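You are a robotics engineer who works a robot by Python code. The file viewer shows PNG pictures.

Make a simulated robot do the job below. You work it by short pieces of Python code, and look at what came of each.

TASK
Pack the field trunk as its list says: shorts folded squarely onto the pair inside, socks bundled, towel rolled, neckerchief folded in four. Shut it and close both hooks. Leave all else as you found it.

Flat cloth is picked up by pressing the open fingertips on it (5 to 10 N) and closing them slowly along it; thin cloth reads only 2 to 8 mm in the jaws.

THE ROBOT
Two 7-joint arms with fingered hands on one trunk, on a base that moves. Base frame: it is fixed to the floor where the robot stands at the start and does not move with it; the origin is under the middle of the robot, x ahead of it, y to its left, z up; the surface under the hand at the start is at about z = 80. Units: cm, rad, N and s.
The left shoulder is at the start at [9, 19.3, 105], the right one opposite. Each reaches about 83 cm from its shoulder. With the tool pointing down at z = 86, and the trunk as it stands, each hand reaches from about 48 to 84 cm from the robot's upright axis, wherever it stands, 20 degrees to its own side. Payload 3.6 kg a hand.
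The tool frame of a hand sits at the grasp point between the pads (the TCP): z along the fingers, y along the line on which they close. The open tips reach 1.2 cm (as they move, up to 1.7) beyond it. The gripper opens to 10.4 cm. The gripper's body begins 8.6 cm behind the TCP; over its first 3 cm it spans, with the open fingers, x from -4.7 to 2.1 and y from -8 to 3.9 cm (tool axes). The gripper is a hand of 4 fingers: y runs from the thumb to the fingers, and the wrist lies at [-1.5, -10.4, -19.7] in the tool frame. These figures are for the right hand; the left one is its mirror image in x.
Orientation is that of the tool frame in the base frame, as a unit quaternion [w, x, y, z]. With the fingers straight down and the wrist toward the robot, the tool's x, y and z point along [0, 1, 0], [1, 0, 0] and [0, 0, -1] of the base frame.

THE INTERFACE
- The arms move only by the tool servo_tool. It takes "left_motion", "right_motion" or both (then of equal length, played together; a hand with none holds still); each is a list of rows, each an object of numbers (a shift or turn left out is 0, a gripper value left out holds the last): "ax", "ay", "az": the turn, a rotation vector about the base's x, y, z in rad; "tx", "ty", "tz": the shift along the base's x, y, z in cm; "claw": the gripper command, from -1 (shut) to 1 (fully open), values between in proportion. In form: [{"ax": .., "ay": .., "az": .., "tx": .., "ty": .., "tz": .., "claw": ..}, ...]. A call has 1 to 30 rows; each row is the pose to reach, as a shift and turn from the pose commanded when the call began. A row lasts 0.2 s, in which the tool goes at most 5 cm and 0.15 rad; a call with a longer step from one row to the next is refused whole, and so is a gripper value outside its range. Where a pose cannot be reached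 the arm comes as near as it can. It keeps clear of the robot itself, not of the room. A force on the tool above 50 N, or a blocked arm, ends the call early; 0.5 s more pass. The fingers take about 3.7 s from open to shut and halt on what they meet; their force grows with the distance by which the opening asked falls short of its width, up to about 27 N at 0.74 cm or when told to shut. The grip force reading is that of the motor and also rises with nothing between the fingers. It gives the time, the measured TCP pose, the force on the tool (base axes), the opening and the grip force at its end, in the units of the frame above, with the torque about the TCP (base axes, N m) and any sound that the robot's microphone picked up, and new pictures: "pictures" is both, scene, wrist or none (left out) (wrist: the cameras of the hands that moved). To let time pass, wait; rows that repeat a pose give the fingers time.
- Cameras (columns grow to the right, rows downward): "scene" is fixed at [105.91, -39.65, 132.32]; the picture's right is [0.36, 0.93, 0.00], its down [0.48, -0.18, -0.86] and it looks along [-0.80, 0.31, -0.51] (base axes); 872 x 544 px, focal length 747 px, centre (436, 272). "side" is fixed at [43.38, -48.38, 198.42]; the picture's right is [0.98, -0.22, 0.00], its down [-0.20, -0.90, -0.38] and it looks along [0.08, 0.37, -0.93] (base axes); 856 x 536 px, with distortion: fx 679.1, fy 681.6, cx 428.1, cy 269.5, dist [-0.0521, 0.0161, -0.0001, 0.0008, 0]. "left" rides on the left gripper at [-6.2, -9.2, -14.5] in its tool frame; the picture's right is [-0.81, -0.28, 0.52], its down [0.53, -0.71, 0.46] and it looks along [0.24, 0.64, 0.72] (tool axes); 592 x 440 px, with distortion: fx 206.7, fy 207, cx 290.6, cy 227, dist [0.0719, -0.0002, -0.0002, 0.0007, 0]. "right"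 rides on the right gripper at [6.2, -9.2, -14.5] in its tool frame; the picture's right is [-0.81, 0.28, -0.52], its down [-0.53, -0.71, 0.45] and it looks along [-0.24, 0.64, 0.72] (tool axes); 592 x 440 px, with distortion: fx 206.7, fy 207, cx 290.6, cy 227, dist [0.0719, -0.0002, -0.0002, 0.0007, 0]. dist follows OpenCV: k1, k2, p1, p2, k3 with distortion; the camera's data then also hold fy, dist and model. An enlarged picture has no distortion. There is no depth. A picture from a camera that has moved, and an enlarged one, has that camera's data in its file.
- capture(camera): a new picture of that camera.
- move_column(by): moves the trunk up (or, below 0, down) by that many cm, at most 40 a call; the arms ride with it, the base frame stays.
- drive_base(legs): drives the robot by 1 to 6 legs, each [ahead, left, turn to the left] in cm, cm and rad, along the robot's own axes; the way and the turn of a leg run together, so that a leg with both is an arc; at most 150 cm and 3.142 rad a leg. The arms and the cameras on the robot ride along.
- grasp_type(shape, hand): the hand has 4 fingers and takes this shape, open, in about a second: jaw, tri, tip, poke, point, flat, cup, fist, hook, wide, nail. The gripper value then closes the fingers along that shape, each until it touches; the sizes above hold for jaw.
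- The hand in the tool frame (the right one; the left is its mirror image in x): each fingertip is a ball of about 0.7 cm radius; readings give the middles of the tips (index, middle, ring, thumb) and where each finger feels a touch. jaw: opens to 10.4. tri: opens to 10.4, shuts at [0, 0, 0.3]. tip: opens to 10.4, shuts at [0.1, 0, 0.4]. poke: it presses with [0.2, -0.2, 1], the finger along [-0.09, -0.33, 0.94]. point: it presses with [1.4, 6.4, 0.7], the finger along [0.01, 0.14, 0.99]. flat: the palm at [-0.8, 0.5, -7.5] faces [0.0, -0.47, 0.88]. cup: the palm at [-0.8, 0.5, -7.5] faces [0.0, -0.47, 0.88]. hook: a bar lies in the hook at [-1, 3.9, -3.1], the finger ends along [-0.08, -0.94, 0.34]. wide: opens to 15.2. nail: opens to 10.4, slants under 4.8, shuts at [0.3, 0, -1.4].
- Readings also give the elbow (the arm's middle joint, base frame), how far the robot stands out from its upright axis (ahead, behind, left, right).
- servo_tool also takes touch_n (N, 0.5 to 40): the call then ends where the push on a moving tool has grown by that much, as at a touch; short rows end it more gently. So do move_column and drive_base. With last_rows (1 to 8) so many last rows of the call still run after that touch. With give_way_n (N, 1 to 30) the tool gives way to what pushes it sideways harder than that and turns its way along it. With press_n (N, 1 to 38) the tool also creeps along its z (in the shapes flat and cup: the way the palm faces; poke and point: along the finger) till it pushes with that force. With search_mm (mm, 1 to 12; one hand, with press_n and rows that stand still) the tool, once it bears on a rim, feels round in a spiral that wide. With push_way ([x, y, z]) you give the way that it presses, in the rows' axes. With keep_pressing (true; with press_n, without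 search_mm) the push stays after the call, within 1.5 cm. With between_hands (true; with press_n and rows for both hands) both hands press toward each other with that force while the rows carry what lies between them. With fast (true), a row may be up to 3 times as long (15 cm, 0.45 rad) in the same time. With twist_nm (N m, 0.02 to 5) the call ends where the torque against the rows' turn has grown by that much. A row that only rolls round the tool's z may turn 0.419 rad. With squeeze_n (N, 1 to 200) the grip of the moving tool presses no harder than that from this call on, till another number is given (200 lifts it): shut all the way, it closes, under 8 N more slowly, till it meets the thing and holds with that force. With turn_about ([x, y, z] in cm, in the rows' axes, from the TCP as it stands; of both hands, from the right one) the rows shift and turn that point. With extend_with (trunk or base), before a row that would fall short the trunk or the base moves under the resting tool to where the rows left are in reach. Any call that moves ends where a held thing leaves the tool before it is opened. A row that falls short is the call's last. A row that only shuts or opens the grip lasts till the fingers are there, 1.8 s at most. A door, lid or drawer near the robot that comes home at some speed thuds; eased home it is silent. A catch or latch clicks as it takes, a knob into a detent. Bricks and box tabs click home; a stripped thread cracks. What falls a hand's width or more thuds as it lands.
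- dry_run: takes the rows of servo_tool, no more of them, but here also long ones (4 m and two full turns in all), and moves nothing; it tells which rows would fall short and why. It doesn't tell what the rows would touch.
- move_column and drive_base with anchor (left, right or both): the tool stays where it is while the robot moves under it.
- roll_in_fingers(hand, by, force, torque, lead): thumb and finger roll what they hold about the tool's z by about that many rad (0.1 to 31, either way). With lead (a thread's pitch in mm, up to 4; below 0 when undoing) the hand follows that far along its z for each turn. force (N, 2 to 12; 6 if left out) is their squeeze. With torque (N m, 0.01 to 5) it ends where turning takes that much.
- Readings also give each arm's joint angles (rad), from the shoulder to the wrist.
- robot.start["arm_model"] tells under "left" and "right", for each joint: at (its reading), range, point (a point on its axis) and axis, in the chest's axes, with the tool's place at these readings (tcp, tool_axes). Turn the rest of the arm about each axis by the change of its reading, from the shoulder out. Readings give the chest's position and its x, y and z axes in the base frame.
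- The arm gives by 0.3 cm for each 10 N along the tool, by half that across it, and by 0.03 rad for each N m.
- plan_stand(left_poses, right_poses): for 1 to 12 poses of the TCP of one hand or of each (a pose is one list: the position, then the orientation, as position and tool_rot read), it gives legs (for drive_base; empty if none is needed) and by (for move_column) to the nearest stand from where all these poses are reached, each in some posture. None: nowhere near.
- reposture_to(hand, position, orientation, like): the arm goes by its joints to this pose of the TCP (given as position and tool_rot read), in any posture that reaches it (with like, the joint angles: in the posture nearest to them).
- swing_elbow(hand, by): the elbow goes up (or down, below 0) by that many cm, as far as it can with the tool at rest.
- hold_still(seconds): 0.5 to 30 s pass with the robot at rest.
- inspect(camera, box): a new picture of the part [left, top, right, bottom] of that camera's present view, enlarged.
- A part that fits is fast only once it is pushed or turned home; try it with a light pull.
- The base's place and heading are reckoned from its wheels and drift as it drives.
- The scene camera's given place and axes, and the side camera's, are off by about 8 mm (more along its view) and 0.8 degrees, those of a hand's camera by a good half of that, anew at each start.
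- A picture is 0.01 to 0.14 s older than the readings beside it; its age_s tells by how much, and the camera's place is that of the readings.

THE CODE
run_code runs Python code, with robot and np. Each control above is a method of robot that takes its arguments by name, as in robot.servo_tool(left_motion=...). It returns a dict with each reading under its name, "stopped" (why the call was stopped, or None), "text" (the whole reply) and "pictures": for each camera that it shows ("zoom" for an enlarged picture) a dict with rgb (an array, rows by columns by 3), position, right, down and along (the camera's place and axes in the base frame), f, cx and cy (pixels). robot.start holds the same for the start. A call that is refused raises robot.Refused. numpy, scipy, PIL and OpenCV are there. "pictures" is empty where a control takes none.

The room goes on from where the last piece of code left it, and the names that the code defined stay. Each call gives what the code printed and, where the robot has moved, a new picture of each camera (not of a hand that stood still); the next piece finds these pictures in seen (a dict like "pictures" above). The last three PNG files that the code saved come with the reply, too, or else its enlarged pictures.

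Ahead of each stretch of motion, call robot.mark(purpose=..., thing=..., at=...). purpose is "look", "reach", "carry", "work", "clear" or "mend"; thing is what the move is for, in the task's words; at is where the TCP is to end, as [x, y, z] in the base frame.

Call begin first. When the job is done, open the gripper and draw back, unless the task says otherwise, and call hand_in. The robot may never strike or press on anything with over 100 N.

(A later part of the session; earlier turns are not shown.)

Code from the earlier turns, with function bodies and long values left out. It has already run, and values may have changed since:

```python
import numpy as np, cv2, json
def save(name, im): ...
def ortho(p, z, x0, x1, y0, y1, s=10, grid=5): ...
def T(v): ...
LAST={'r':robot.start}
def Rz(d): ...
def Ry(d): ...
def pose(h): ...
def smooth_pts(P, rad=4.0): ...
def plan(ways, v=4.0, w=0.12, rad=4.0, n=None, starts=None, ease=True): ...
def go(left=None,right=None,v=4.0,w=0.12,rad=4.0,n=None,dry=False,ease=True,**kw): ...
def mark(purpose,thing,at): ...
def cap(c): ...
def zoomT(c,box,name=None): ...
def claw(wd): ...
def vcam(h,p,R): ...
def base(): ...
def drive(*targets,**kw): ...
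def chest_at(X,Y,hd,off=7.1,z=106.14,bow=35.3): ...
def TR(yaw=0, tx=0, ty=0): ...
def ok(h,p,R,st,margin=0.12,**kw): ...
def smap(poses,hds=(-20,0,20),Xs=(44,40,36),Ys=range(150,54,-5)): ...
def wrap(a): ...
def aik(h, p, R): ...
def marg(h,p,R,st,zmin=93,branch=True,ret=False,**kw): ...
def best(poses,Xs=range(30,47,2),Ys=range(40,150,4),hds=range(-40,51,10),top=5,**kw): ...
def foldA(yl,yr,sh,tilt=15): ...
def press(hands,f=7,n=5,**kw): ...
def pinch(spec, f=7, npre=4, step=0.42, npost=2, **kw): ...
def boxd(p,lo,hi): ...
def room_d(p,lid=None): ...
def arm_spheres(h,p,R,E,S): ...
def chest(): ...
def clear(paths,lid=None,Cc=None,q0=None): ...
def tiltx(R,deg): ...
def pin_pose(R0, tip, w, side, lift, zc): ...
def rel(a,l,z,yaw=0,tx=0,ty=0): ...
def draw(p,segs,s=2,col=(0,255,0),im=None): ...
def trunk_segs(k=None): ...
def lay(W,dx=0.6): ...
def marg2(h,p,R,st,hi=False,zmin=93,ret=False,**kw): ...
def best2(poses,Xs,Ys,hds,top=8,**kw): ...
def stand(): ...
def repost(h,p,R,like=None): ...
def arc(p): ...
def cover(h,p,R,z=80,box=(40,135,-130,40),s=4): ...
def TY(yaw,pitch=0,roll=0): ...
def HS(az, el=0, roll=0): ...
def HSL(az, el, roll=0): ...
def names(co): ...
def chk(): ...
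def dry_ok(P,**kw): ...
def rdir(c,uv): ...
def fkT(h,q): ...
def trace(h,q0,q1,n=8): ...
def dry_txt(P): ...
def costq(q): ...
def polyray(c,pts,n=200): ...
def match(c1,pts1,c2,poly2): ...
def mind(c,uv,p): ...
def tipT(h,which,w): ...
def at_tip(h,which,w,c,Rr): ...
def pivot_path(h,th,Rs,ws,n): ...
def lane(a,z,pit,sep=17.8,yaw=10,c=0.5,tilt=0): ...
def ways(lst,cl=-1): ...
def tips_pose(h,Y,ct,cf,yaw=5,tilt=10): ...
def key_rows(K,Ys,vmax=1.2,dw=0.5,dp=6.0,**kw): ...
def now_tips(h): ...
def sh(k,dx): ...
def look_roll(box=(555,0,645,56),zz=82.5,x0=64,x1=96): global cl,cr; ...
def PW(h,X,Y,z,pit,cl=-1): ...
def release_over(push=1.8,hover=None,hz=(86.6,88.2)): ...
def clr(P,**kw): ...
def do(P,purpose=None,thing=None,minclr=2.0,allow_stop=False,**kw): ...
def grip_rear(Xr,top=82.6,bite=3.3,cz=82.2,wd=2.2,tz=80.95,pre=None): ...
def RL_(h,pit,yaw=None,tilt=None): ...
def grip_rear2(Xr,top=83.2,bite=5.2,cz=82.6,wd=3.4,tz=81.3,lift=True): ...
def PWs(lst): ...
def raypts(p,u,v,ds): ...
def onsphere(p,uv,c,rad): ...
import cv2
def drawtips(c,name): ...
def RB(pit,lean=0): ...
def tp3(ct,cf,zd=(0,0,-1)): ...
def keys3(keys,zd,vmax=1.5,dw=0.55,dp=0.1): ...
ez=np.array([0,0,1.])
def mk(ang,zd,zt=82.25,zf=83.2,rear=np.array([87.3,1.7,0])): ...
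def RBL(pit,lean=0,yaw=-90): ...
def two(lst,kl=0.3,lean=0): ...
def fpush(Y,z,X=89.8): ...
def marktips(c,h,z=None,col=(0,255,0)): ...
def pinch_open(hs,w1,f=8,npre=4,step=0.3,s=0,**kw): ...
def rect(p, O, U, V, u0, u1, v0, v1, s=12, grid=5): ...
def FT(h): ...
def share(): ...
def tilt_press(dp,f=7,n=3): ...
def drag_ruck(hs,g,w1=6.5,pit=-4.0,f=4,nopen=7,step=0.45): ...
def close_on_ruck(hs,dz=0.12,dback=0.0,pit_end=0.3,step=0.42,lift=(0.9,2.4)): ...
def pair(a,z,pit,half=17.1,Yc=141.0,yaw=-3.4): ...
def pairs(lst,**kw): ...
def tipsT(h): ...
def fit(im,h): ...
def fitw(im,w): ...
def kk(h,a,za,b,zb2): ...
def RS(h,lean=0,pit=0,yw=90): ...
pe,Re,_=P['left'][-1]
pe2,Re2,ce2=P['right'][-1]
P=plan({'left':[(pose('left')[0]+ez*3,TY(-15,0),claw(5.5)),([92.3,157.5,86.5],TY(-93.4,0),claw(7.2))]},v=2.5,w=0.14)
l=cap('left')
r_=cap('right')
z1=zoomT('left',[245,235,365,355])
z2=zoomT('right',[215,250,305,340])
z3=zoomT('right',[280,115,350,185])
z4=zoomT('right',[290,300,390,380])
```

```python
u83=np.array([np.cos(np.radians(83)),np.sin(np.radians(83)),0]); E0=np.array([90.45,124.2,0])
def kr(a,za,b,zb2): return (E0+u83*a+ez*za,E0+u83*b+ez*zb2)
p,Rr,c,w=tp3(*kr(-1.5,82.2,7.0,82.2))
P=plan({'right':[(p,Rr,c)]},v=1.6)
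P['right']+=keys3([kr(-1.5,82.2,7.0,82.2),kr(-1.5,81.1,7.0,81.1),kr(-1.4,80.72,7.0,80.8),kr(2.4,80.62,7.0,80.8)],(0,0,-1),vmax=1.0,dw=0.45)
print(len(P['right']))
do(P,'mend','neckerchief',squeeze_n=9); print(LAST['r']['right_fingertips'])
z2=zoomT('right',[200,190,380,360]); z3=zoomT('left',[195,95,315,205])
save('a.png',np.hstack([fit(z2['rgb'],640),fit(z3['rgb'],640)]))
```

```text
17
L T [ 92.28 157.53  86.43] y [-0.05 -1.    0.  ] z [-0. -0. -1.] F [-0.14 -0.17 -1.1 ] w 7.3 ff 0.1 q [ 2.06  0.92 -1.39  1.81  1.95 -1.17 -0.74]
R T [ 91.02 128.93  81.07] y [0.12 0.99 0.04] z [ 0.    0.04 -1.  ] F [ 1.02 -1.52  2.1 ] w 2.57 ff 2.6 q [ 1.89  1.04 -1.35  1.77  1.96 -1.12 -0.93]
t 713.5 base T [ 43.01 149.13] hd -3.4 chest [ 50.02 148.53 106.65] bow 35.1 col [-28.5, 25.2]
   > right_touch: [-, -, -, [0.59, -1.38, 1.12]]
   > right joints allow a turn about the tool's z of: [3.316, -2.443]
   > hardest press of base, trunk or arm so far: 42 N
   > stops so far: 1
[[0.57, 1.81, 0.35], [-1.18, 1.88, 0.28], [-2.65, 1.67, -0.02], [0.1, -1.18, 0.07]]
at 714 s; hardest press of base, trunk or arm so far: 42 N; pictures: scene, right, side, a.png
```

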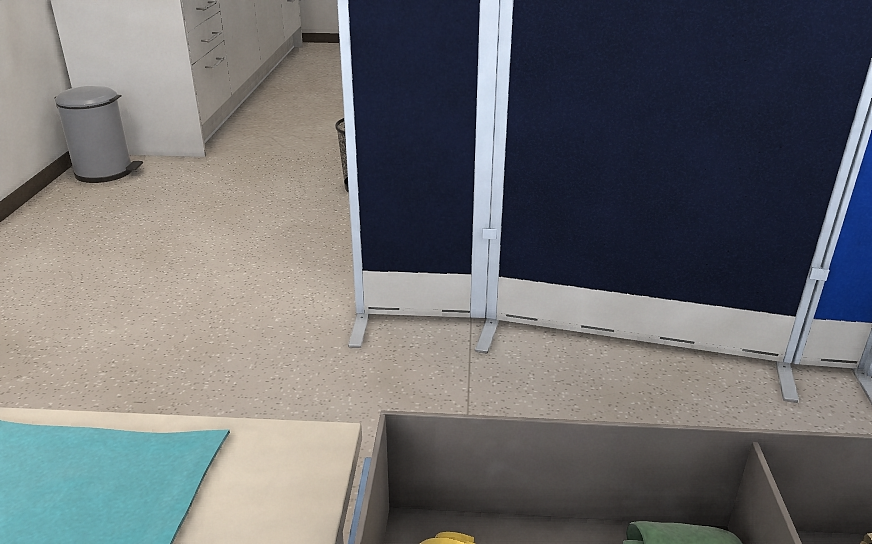

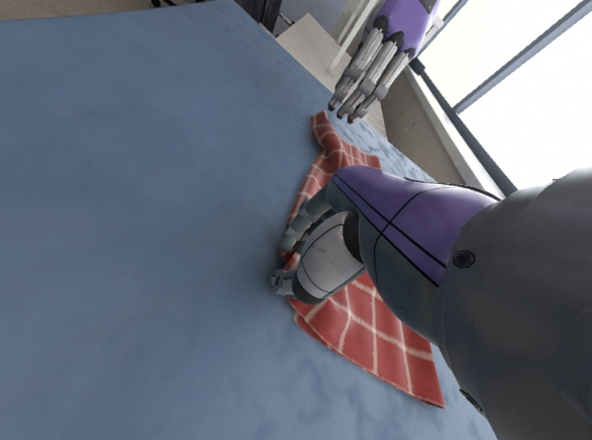

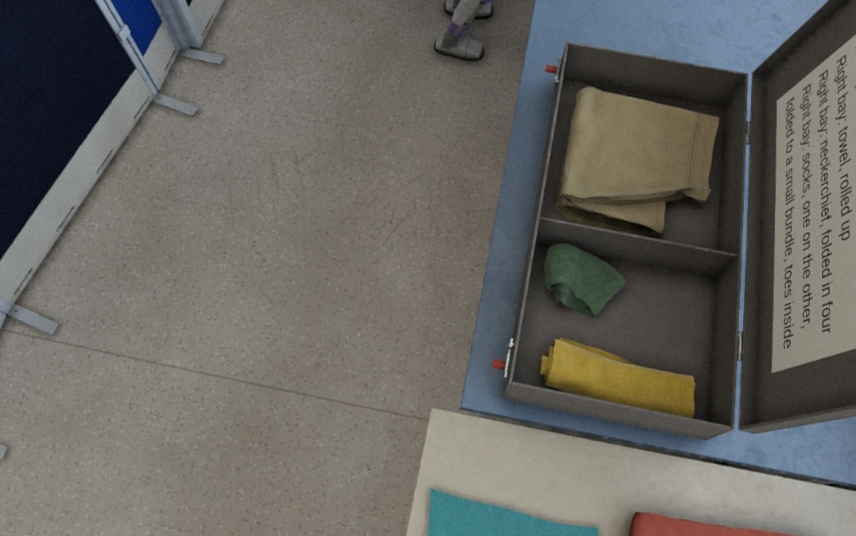

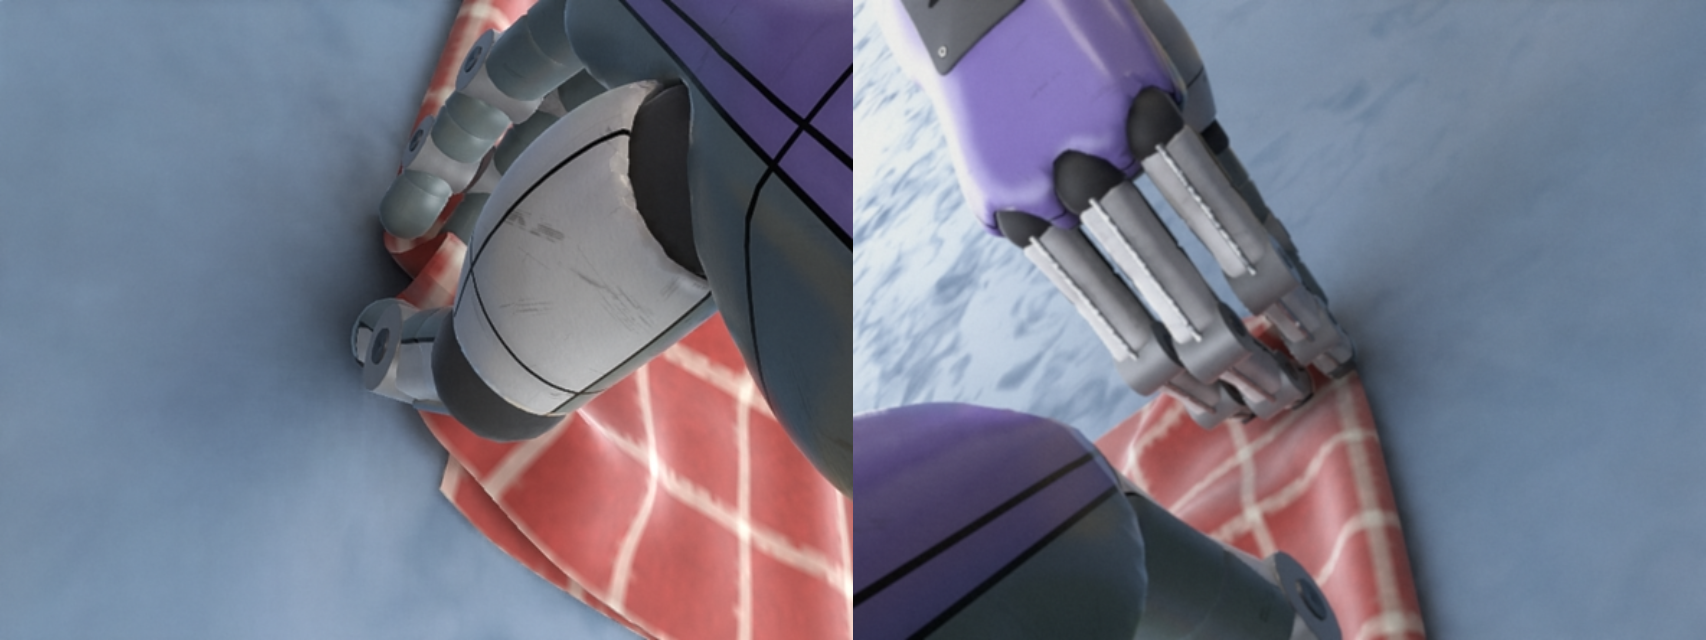

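```python
p,Rr=pose('right'); Rk=TY(83,1.0); ux=np.array([u83[1],-u83[0],0])
P={'right':[(p+ux*0.3+ez*0.03,Rk,claw(2.2)),(p+ux*0.6+u83*0.1+ez*0.03,Rk,claw(1.7)),(p+ux*0.7+u83*0.2+ez*0.03,Rk,claw(1.2)),(p+ux*0.7+u83*0.25+ez*0.05,Rk,-1),(p+ux*0.7+u83*0.25+ez*0.1,Rk,-1),(p+ux*0.7+u83*0.25+ez*0.15,Rk,-1),(p+ux*0.8+ez*1.2,Rk,-1),(p+ux*1.0-u83*0.3+ez*2.8,Rk,-1),(p+ux*1.3-u83*0.6+ez*4.4,Rk,-1),(p+ux*1.5-u83*0.8+ez*5.4,Rk,-1)]}
do(P,'mend','neckerchief',squeeze_n=10,allow_stop=True); print(LAST['r']['right_fingertips'])
z2=zoomT('right',[180,170,420,420]); z3=zoomT('left',[195,95,345,245])
save('a.png',np.hstack([fit(z2['rgb'],700),fit(z3['rgb'],700)]))
```

```text
L T [ 92.3  157.53  86.43] y [-0.05 -1.    0.  ] z [-0. -0. -1.] F [-0.32 -0.26 -1.1 ] w 7.3 ff 0.1 q [ 2.06  0.92 -1.39  1.81  1.94 -1.17 -0.75]
R T [ 92.38 127.92  86.4 ] y [0.12 0.99 0.02] z [ 0.    0.02 -1.  ] F [ 0.78 -1.73 -0.7 ] w 0.96 ff 10.0 q [ 2.    1.02 -1.31  1.71  2.   -1.24 -0.9 ]
t 716.9 base T [ 43.01 149.12] hd -3.4 chest [ 49.99 148.52 106.81] bow 35.0 col [-28.5, 25.2]
   > right joints allow a turn about the tool's z of: [3.491, -2.443]
   > hardest press of base, trunk or arm so far: 42 N
   > stops so far: 1
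[[0.58, 1.02, 0.27], [-1.11, 1.18, 0.29], [-2.72, 0.69, 0.0], [0.12, -0.49, 0.02]]
at 717 s; hardest press of base, trunk or arm so far: 42 N; pictures: scene, right, side, a.png
```

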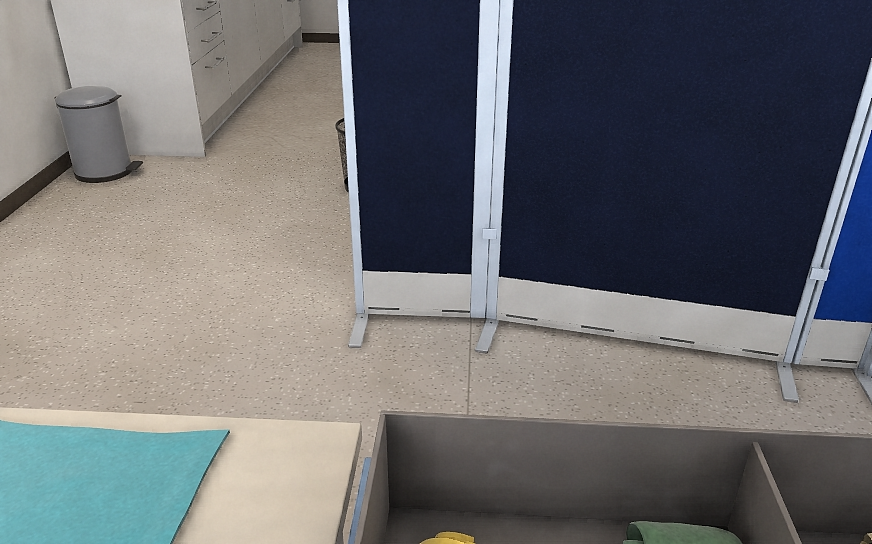

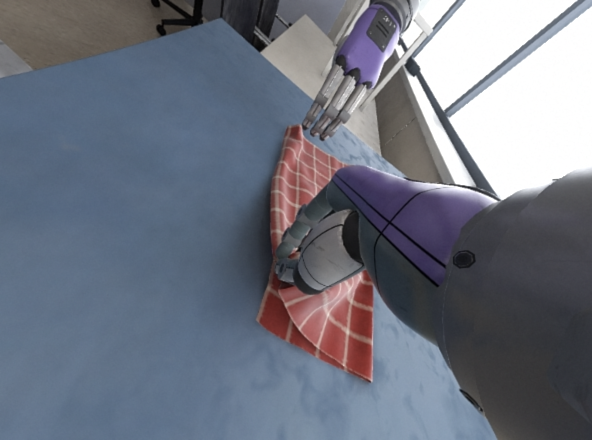

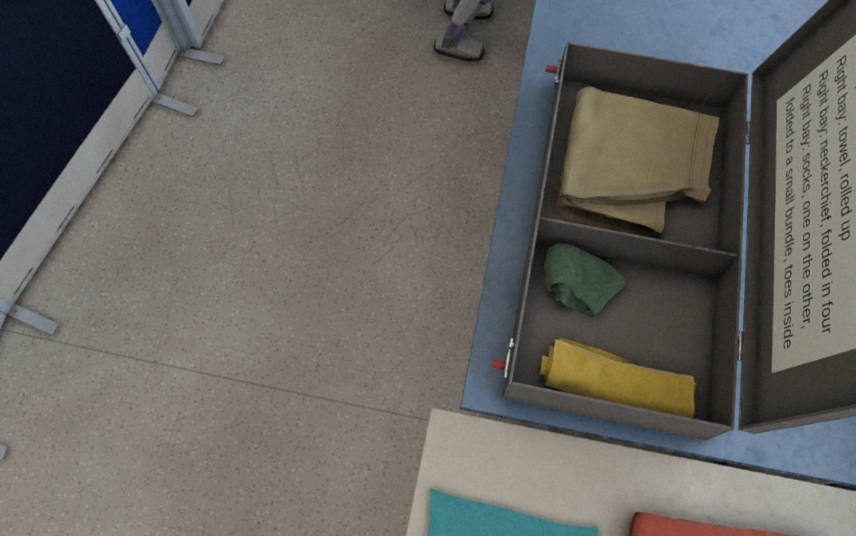

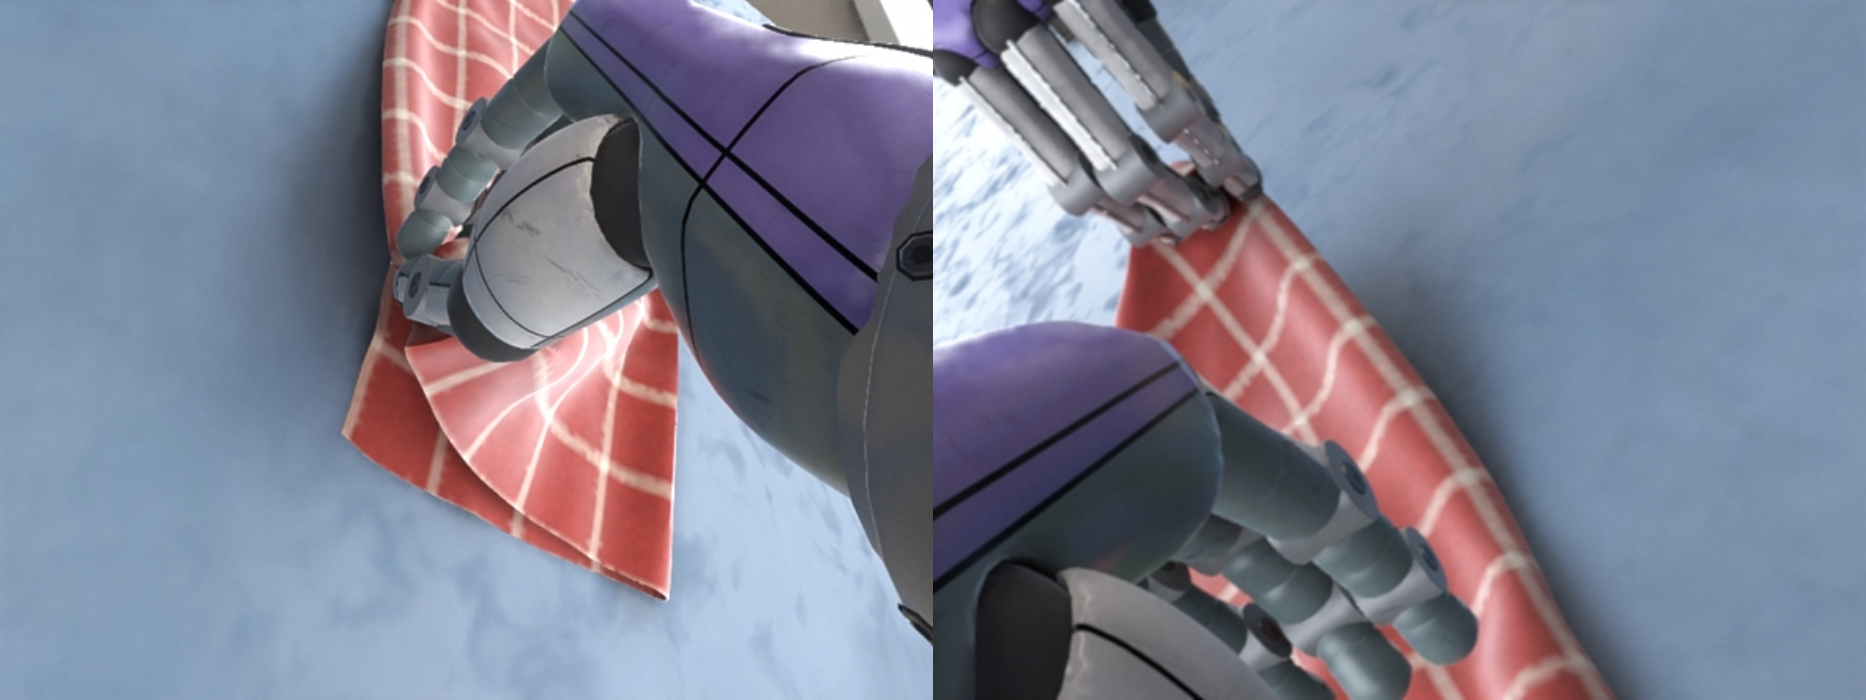

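```python
l=cap('left'); l['rgb']=marktips(l,'left',80.9)
z1=zoomT('left',[245,235,365,355])
save('b.png',np.hstack([ortho(l,80.7,84,114,136,168,s=24,grid=2),fit(z1['rgb'],720)]))
```

```text
at 717 s; hardest press of base, trunk or arm so far: 42 N; pictures: b.png
```

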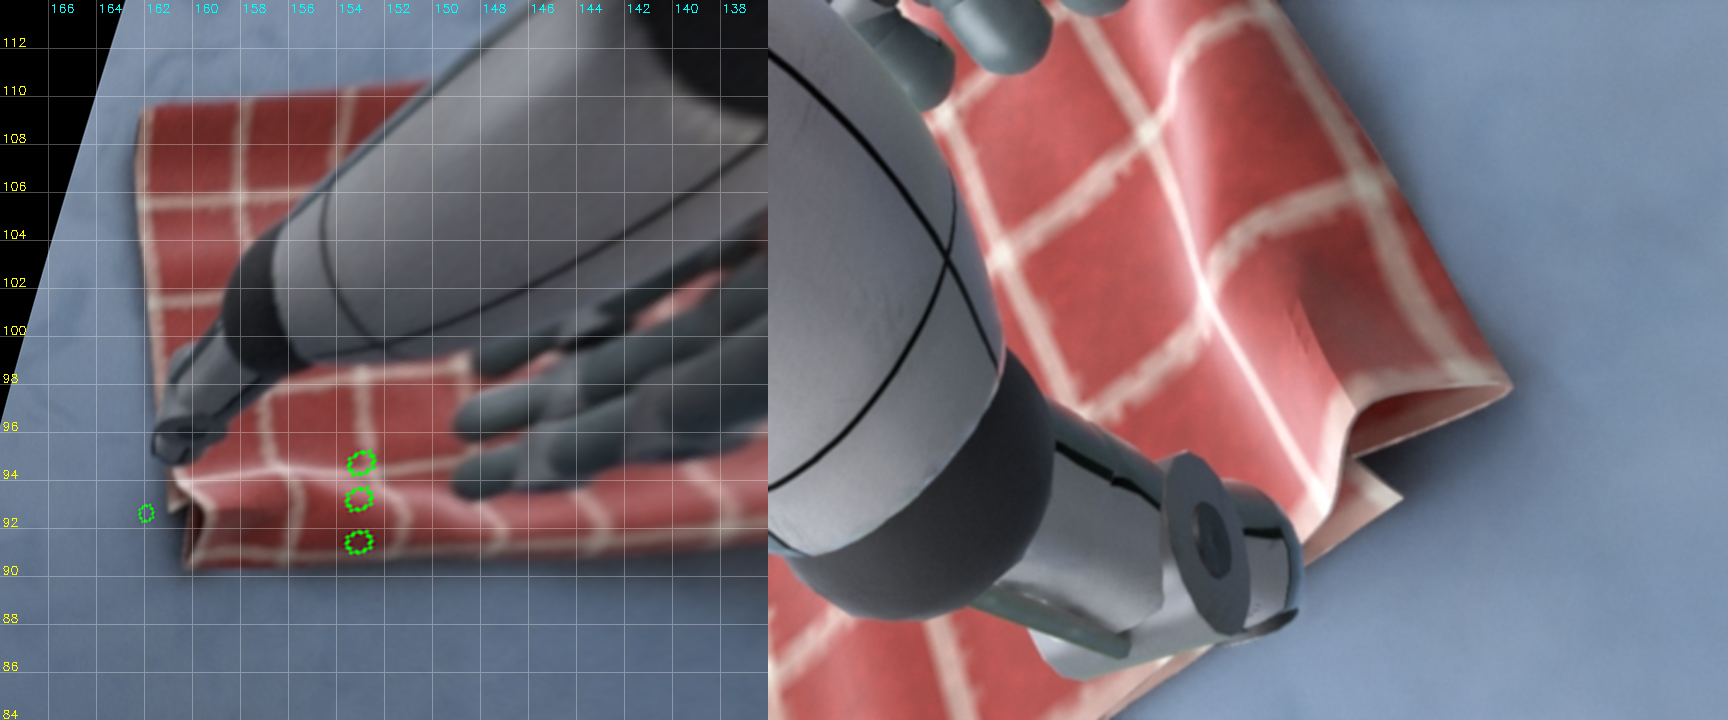

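```python
uL=np.array([np.cos(np.radians(-87)),np.sin(np.radians(-87)),0]); E1=np.array([90.8,160.6,0])
def kl(a,za,b,zb2): return (E1+uL*a+ez*za,E1+uL*b+ez*zb2)
p,Rr,c,w=tp3(*kl(-1.5,82.6,7.0,82.6))
P=plan({'left':[(p,Rr,c)]},v=1.6)
P['left']+=keys3([kl(-1.5,82.6,7.0,82.6),kl(-1.5,81.1,7.0,81.1),kl(-1.4,80.72,7.0,80.8),kl(2.4,80.62,7.0,80.8)],(0,0,-1),vmax=1.0,dw=0.45)
do(P,'mend','neckerchief',squeeze_n=10); print(LAST['r']['left_fingertips'])
z2=zoomT('left',[210,190,390,360]); z3=zoomT('right',[260,95,370,195])
save('a.png',np.hstack([fit(z2['rgb'],640),fit(z3['rgb'],640)]))
```

```text
L T [ 91.06 155.79  81.26] y [ 0.05 -1.    0.03] z [ 0.   -0.03 -1.  ] F [-1.1  -1.93  4.8 ] w 2.93 ff 0.1 q [ 1.97  0.94 -1.46  1.91  1.8  -0.97 -0.62]
R T [ 92.35 127.9   86.4 ] y [0.12 0.99 0.02] z [ 0.    0.02 -1.  ] F [ 0.78 -1.73 -0.4 ] w 0.82 ff 10.2 q [ 2.    1.02 -1.31  1.71  2.   -1.24 -0.9 ]
t 720.6 base T [ 43.   149.11] hd -3.4 chest [ 49.98 148.5  106.72] bow 35.0 col [-28.5, 25.2]
   > left_touch: [-, -, -, [-0.56, -2.37, 1.21]]
   > left joints allow a turn about the tool's z of: [2.793, -2.967]
   > hardest press of base, trunk or arm so far: 42 N
   > stops so far: 1
[[-0.61, 2.19, 0.38], [1.16, 2.32, 0.41], [2.69, 2.3, 0.05], [-0.12, -2.1, 0.31]]
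at 721 s; hardest press of base, trunk or arm so far: 42 N; pictures: scene, left, side, a.png
```

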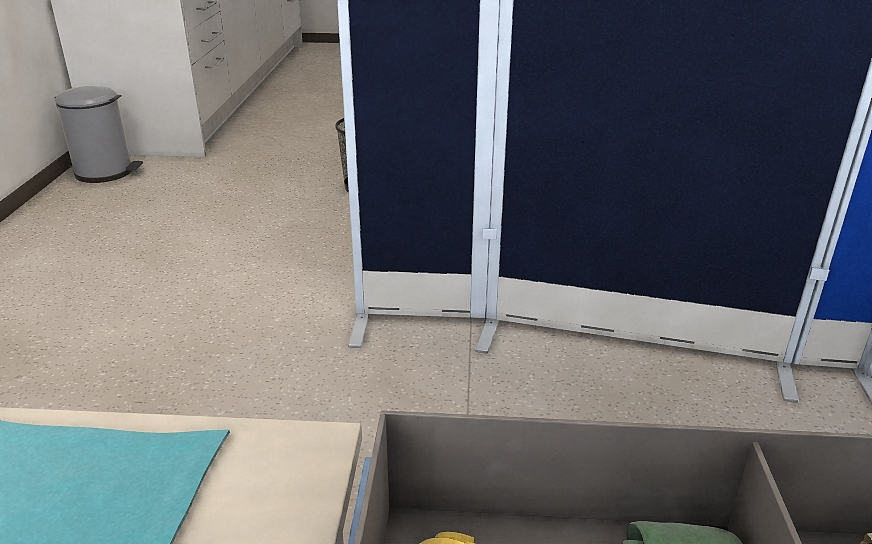

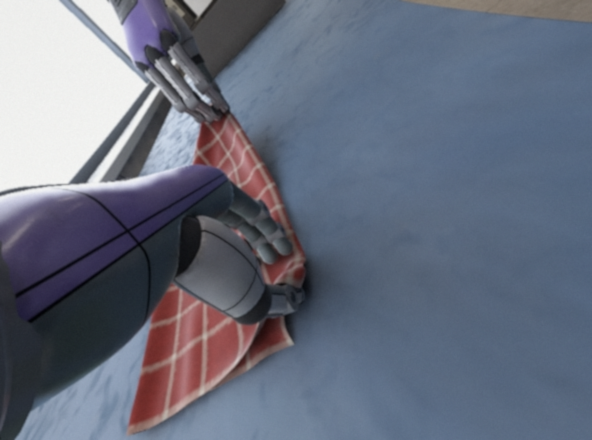

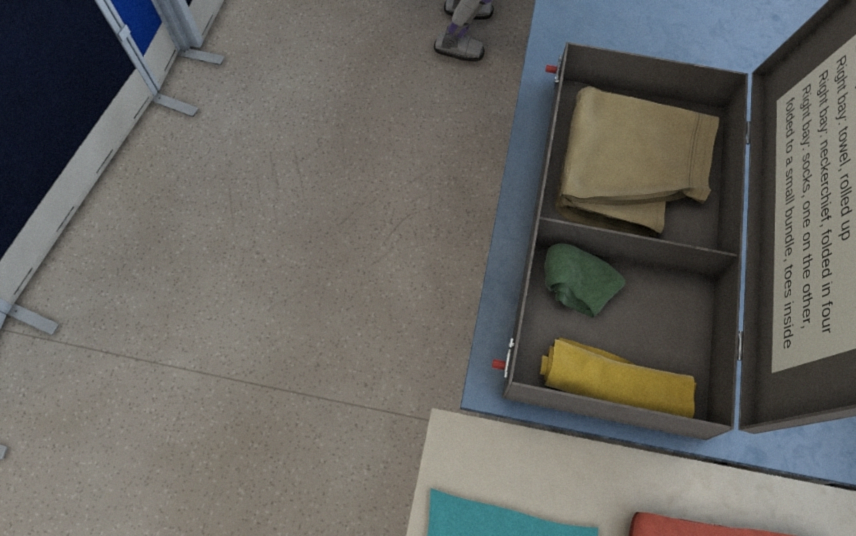

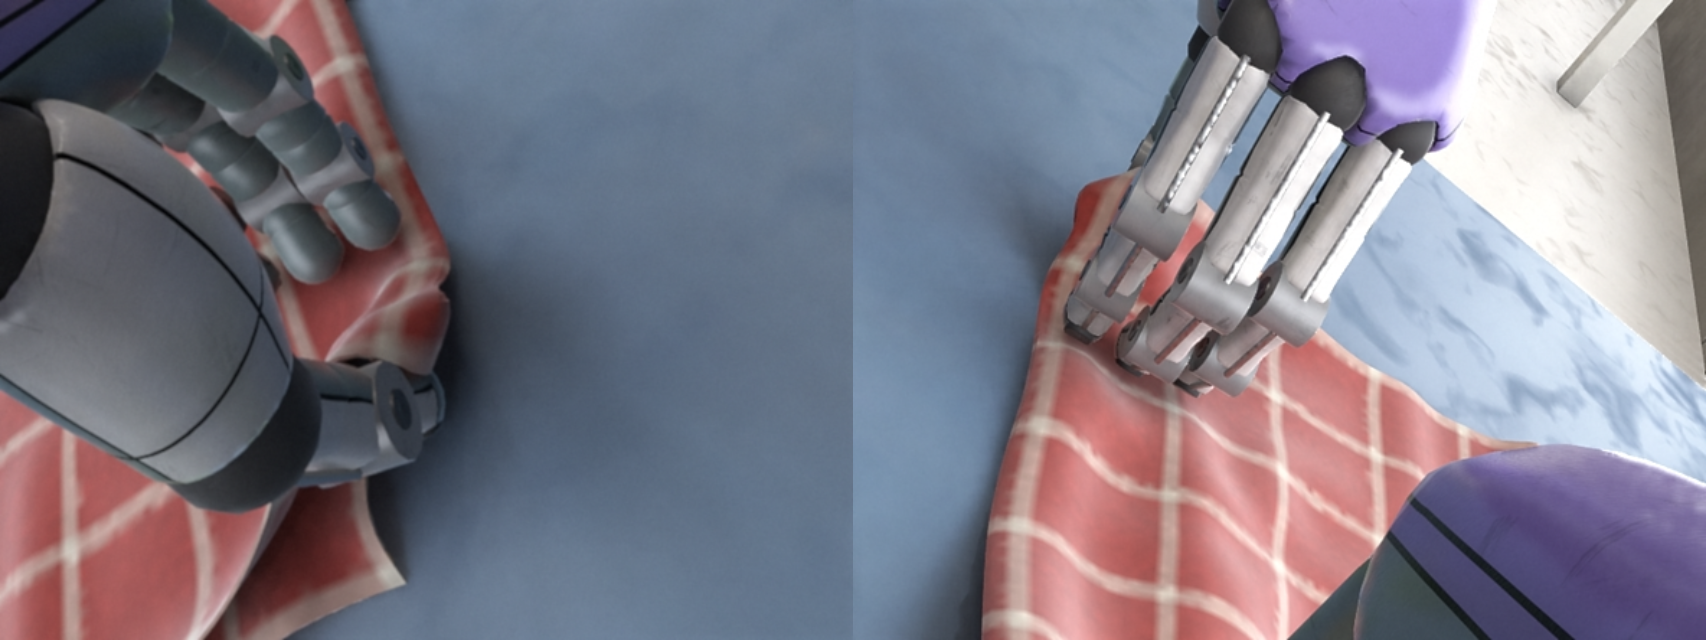

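```python
p,Rr=pose('left'); Rk=TY(-87,0.5); ux=np.array([-uL[1],uL[0],0])
P={'left':[(p+ux*0.1+ez*0.1,Rk,claw(2.5)),(p+ux*0.2+uL*0.15+ez*0.1,Rk,claw(2.0)),(p+ux*0.3+uL*0.3+ez*0.1,Rk,claw(1.5)),(p+ux*0.3+uL*0.4+ez*0.1,Rk,-1),(p+ux*0.3+uL*0.4+ez*0.12,Rk,-1),(p+ux*0.3+uL*0.4+ez*0.16,Rk,-1),(p+ux*0.5+uL*0.3+ez*1.2,Rk,-1),(p+ux*0.8+ez*2.8,Rk,-1),(p+ux*1.2-uL*0.2+ez*4.3,Rk,-1),(p+ux*1.4-uL*0.3+ez*5.1,Rk,-1)]}
do(P,'mend','neckerchief',squeeze_n=10,allow_stop=True); print(LAST['r']['left_fingertips'])
z2=zoomT('left',[180,100,420,420]); z3=zoomT('right',[200,100,420,420])
save('a.png',np.hstack([fit(z2['rgb'],760),fit(z3['rgb'],760)]))
```

```text
L T [ 92.42 156.21  86.13] y [ 0.05 -1.    0.01] z [ 0.   -0.01 -1.  ] F [-0.2  -0.53 -1.4 ] w 1.01 ff 9.6 q [ 2.05  0.92 -1.39  1.86  1.87 -1.1  -0.6 ]
R T [ 92.38 127.93  86.39] y [0.12 0.99 0.02] z [ 0.    0.02 -1.  ] F [ 0.75 -1.42 -0.6 ] w 0.77 ff 10.0 q [ 2.    1.02 -1.31  1.71  2.   -1.24 -0.9 ]
t 723.4 base T [ 43.01 149.12] hd -3.4 chest [ 50.01 148.52 106.71] bow 35.0 col [-28.5, 25.2]
   > left joints allow a turn about the tool's z of: [2.618, -3.142]
   > hardest press of base, trunk or arm so far: 42 N
   > stops so far: 1
[[-0.59, 0.97, 0.26], [1.04, 0.99, 0.22], [2.74, 0.81, 0.12], [-0.14, -0.53, -0.02]]
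at 723 s; hardest press of base, trunk or arm so far: 42 N; pictures: scene, left, side
```

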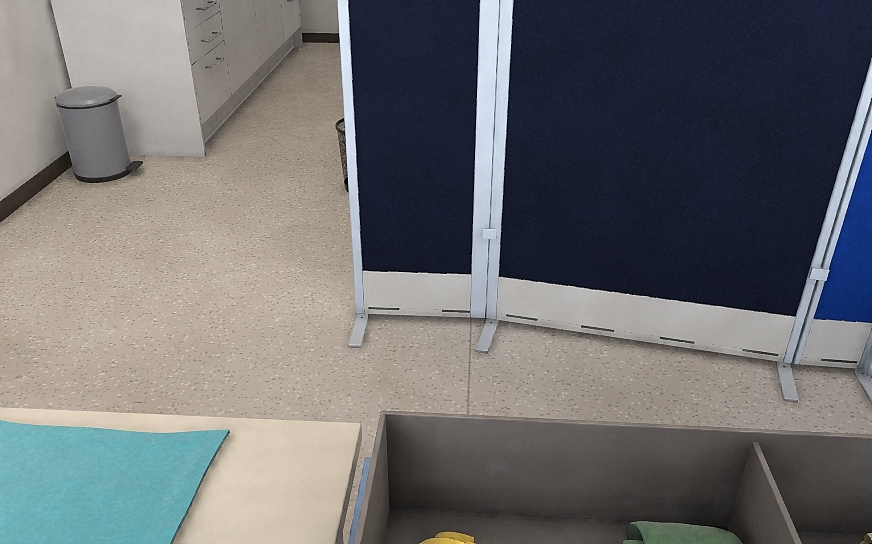

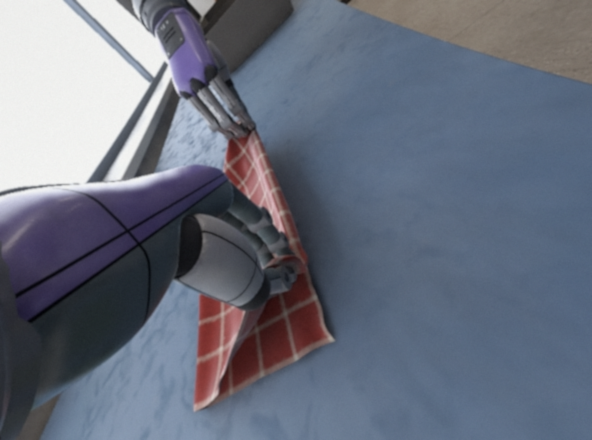

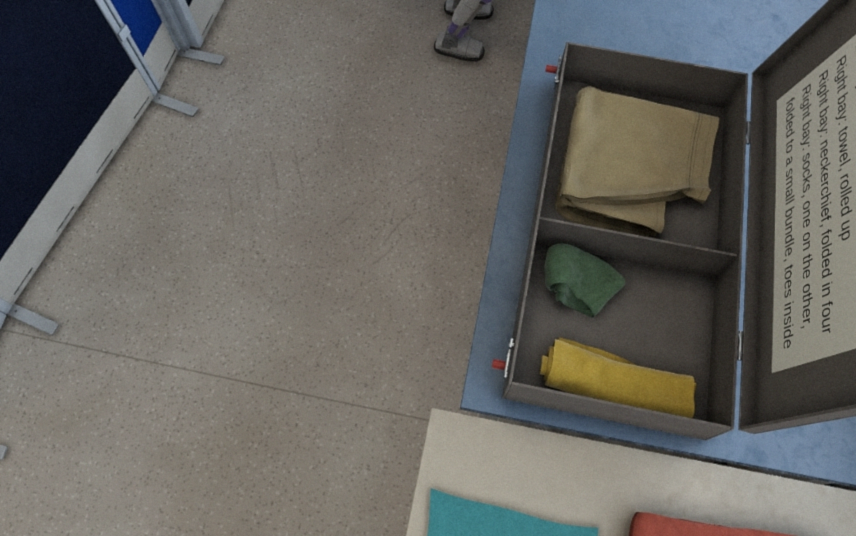

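```python
def spair(a,z,lean,half=14.5,Yc=142.0,yaw=-1.0):
    u=np.array([np.cos(np.radians(yaw)),np.sin(np.radians(yaw)),0]); v=np.array([-u[1],u[0],0]); c=np.array([92,Yc,z],float)+u*(a-92)
    return (c+v*half,Ry(-lean)@TY(-87,0),-1),(c-v*half,Ry(-lean)@TY(83,0),-1)
def spairs(lst,**kw):
    W=[spair(*x,**kw) for x in lst]; return {'left':[w[0] for w in W],'right':[w[1] for w in W]}
P=plan(spairs([(86.5,88.5,0),(91,94.5,10),(98,97.3,20),(103,97.5,26)]),v=2.4,rad=3)
print(len(P['left']))
do(P,'mend','neckerchief',allow_stop=True)
z2=zoomT('left',[160,100,460,440]); z3=zoomT('right',[130,100,430,440])
save('a.png',np.hstack([fit(z2['rgb'],760),fit(z3['rgb'],760)]))
```

```text
13
L T [103.34 156.27  97.5 ] y [ 0.05 -1.    0.03] z [ 0.44 -0.   -0.9 ] F [-0.46 -1.41 -0.7 ] w 0.55 ff 9.6 q [ 2.21  0.83 -1.3   1.7   1.69 -1.07 -0.73]
R T [102.8  127.35  97.54] y [0.11 0.99 0.04] z [ 0.44 -0.01 -0.9 ] F [ 0.75 -0.21 -0.2 ] w 0.77 ff 9.8 q [ 2.14  0.93 -1.2   1.57  1.85 -1.16 -1.05]
t 726.6 base T [ 43.01 149.12] hd -3.4 chest [ 49.99 148.52 106.85] bow 35.0 col [-28.5, 25.2]
   > left joints allow a turn about the tool's z of: [2.443, -3.142]
   > right joints allow a turn about the tool's z of: [3.491, -2.269]
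   > hardest press of base, trunk or arm so far: 42 N
   > stops so far: 1
at 727 s; hardest press of base, trunk or arm so far: 42 N; pictures: scene, right, left, side
```

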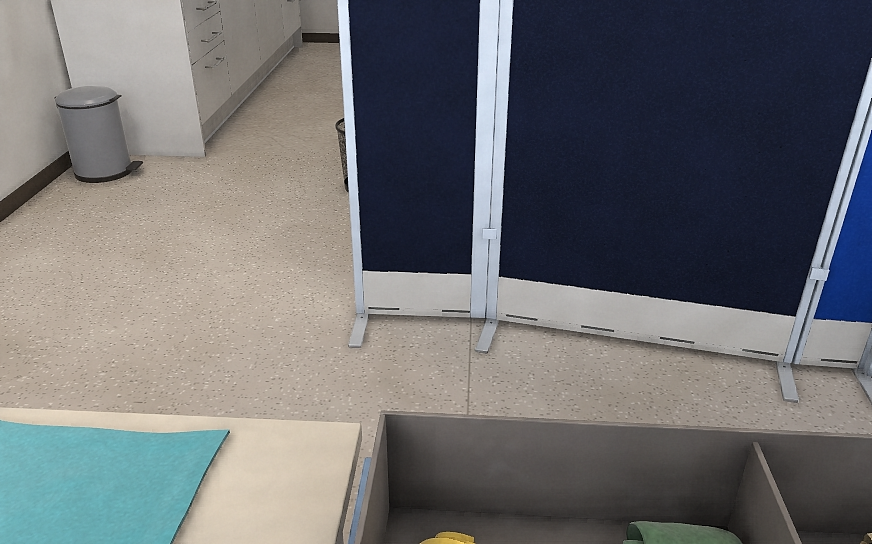

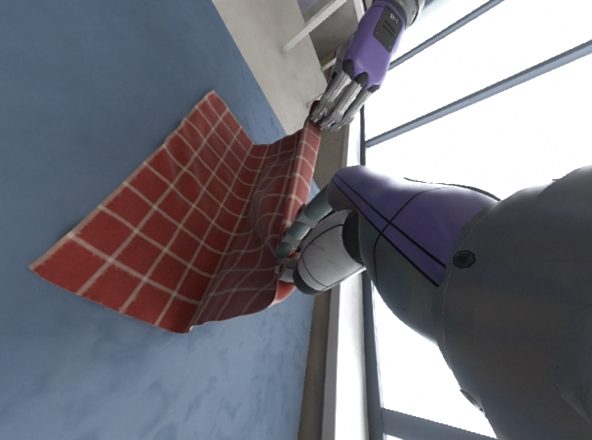

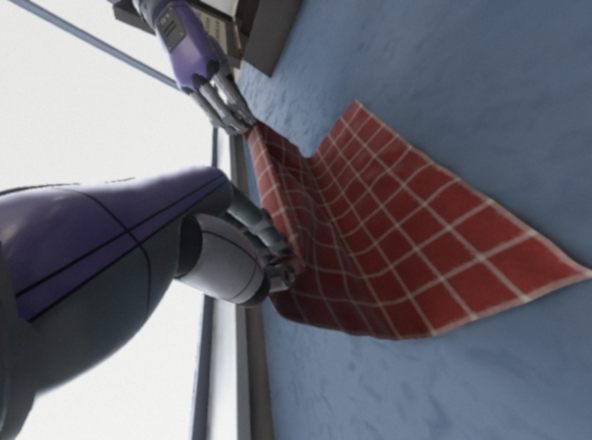

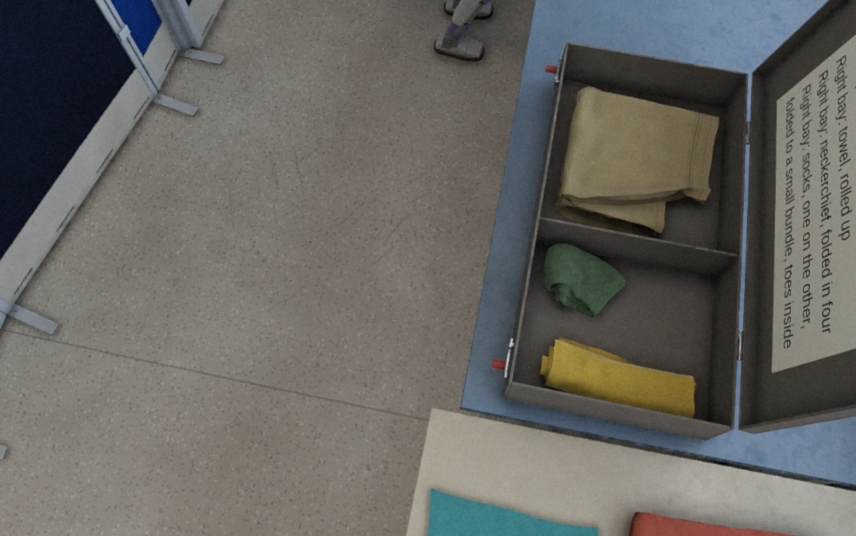

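```python
l=cap('left'); r_=cap('right')
save('b.png',np.hstack([ortho(l,80.3,80,112,116,168,s=16,grid=2),ortho(r_,80.3,80,112,116,168,s=16,grid=2)]))
P=plan(spairs([(110,94.8,35),(116,89.5,43),(119.8,85.0,48)],Yc=142.2),v=2.2,rad=3)
print(len(P['left']),dry_txt(P),clr(P))
```

```text
12 dry: every row is in reach (7.0, "left least clearance (np.float64(7.2), 'thumbbase', 'table', 11) joint margin 0.76 end q [ 1.91  0.57 -1.3   1.14  1.6  -0.58 -1.37]\nright least clearance (np.float64(7.0), 'thumbbase', 'table', 11) joint margin 0.83 end q [ 1.85  0.56 -1.09  0.92  1.88 -0.75 -1.83]\n")
at 727 s; hardest press of base, trunk or arm so far: 42 N; pictures: scene, side, b.png
```

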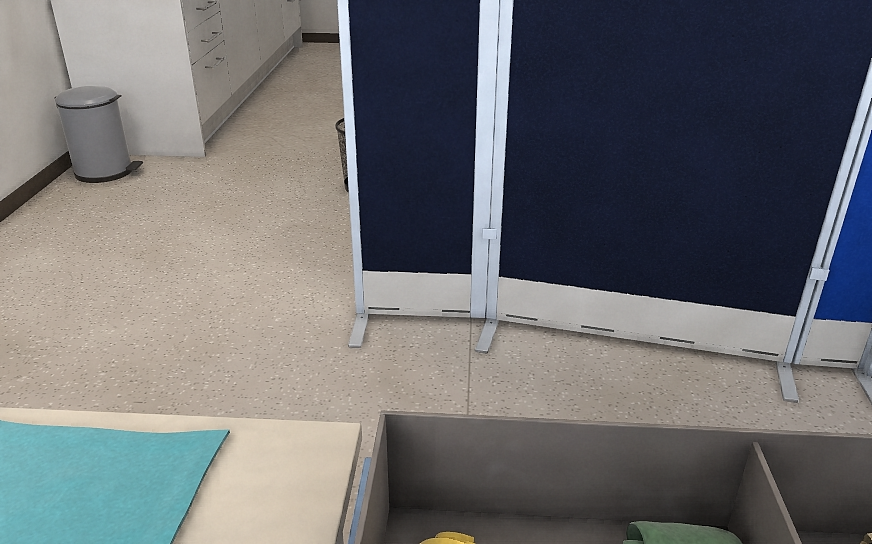

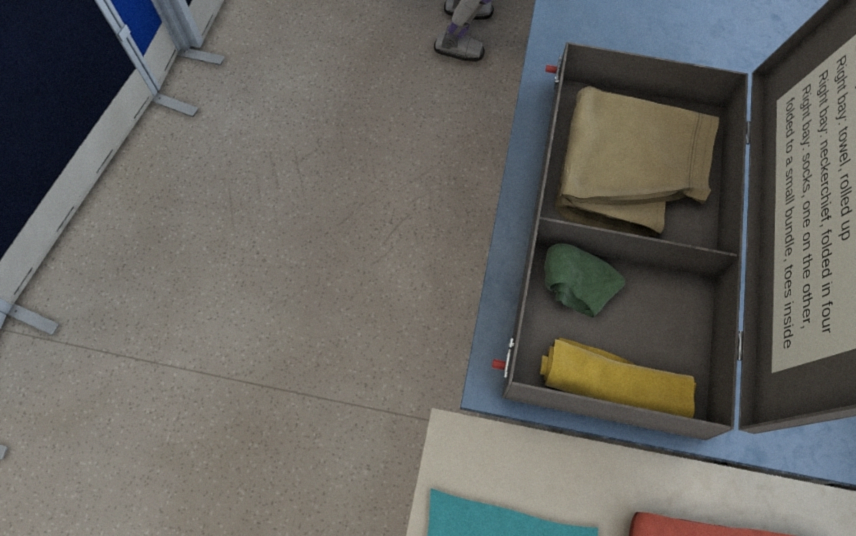

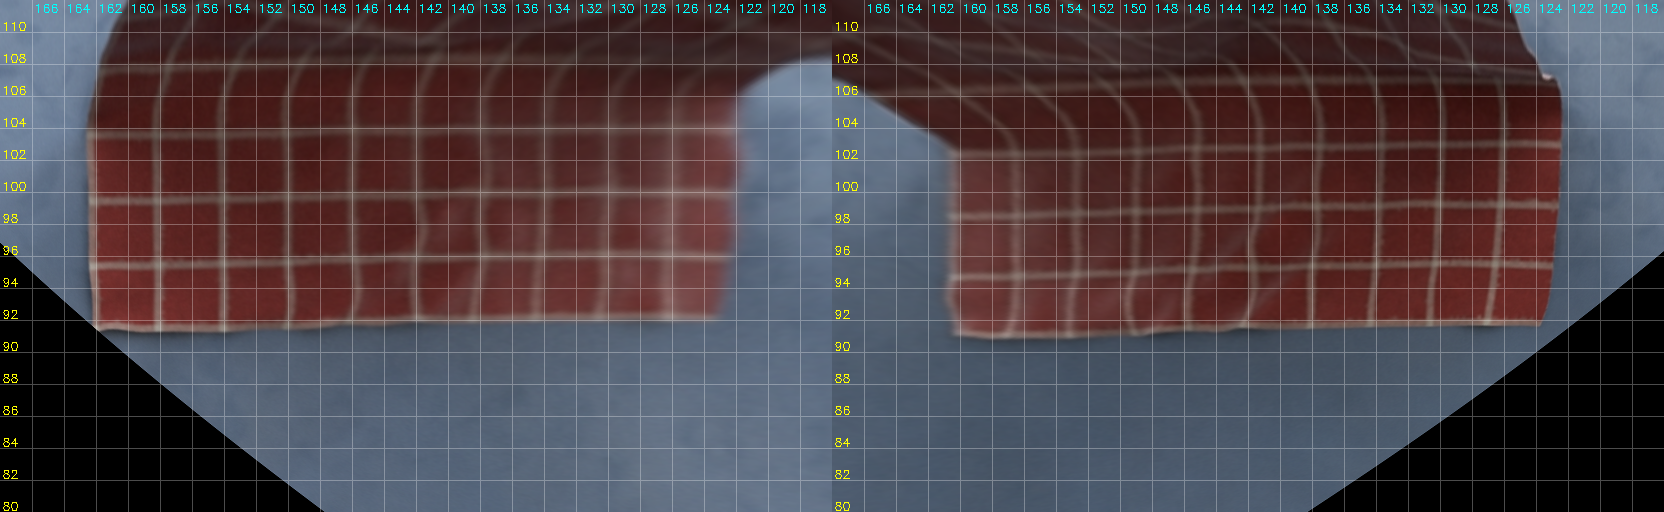

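```python
P=plan(spairs([(110,96,35),(117,92,48),(123.2,86.3,57)],Yc=142.5,yaw=0.5),v=2.2,rad=3)
for h in P:
    pe,Re,_=P[h][-1]; sg=1 if h=='left' else -1
    for k,w in enumerate((1.7,2.5,3.3,4.1,4.9)):
        P[h].append((pe+np.array([0,sg*0.3*(k+1),0.15*k*k*0.5]),Re,claw(w)))
print(len(P['left']),dry_txt(P),clr(P))
do(P,'mend','neckerchief',allow_stop=True)
```

```text
18 dry: every row is in reach (6.1, "left least clearance (np.float64(6.6), 'cam', 'table', 12) joint margin 0.76 end q [ 1.89  0.57 -1.21  1.06  1.68 -0.51 -1.62]\nright least clearance (np.float64(6.1), 'cam', 'table', 13) joint margin 0.67 end q [ 1.86  0.45 -0.97  0.7   1.94 -0.74 -2.12]\n")
L T [123.02 158.86  87.46] y [ 0.03 -1.    0.04] z [ 0.84  0.   -0.55] F [-0.33 -0.48 -0.3 ] w 4.54 ff 0.1 q [ 1.89  0.57 -1.22  1.07  1.68 -0.52 -1.61]
R T [123.33 126.67  87.55] y [0.07 0.99 0.11] z [ 0.84  0.   -0.54] F [ 1.03 -1.29  0.  ] w 4.58 ff 0.1 q [ 1.85  0.45 -0.94  0.71  1.92 -0.75 -2.11]
t 731.1 base T [ 43.01 149.12] hd -3.4 chest [ 50.01 148.51 106.74] bow 35.0 col [-28.5, 25.2]
   > left joints allow a turn about the tool's z of: [1.745, -0.349]
   > right joints allow a turn about the tool's z of: [3.84, -0.349]
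   > hardest press of base, trunk or arm so far: 42 N
   > stops so far: 1
at 731 s; hardest press of base, trunk or arm so far: 42 N; pictures: scene, right, left, side
```

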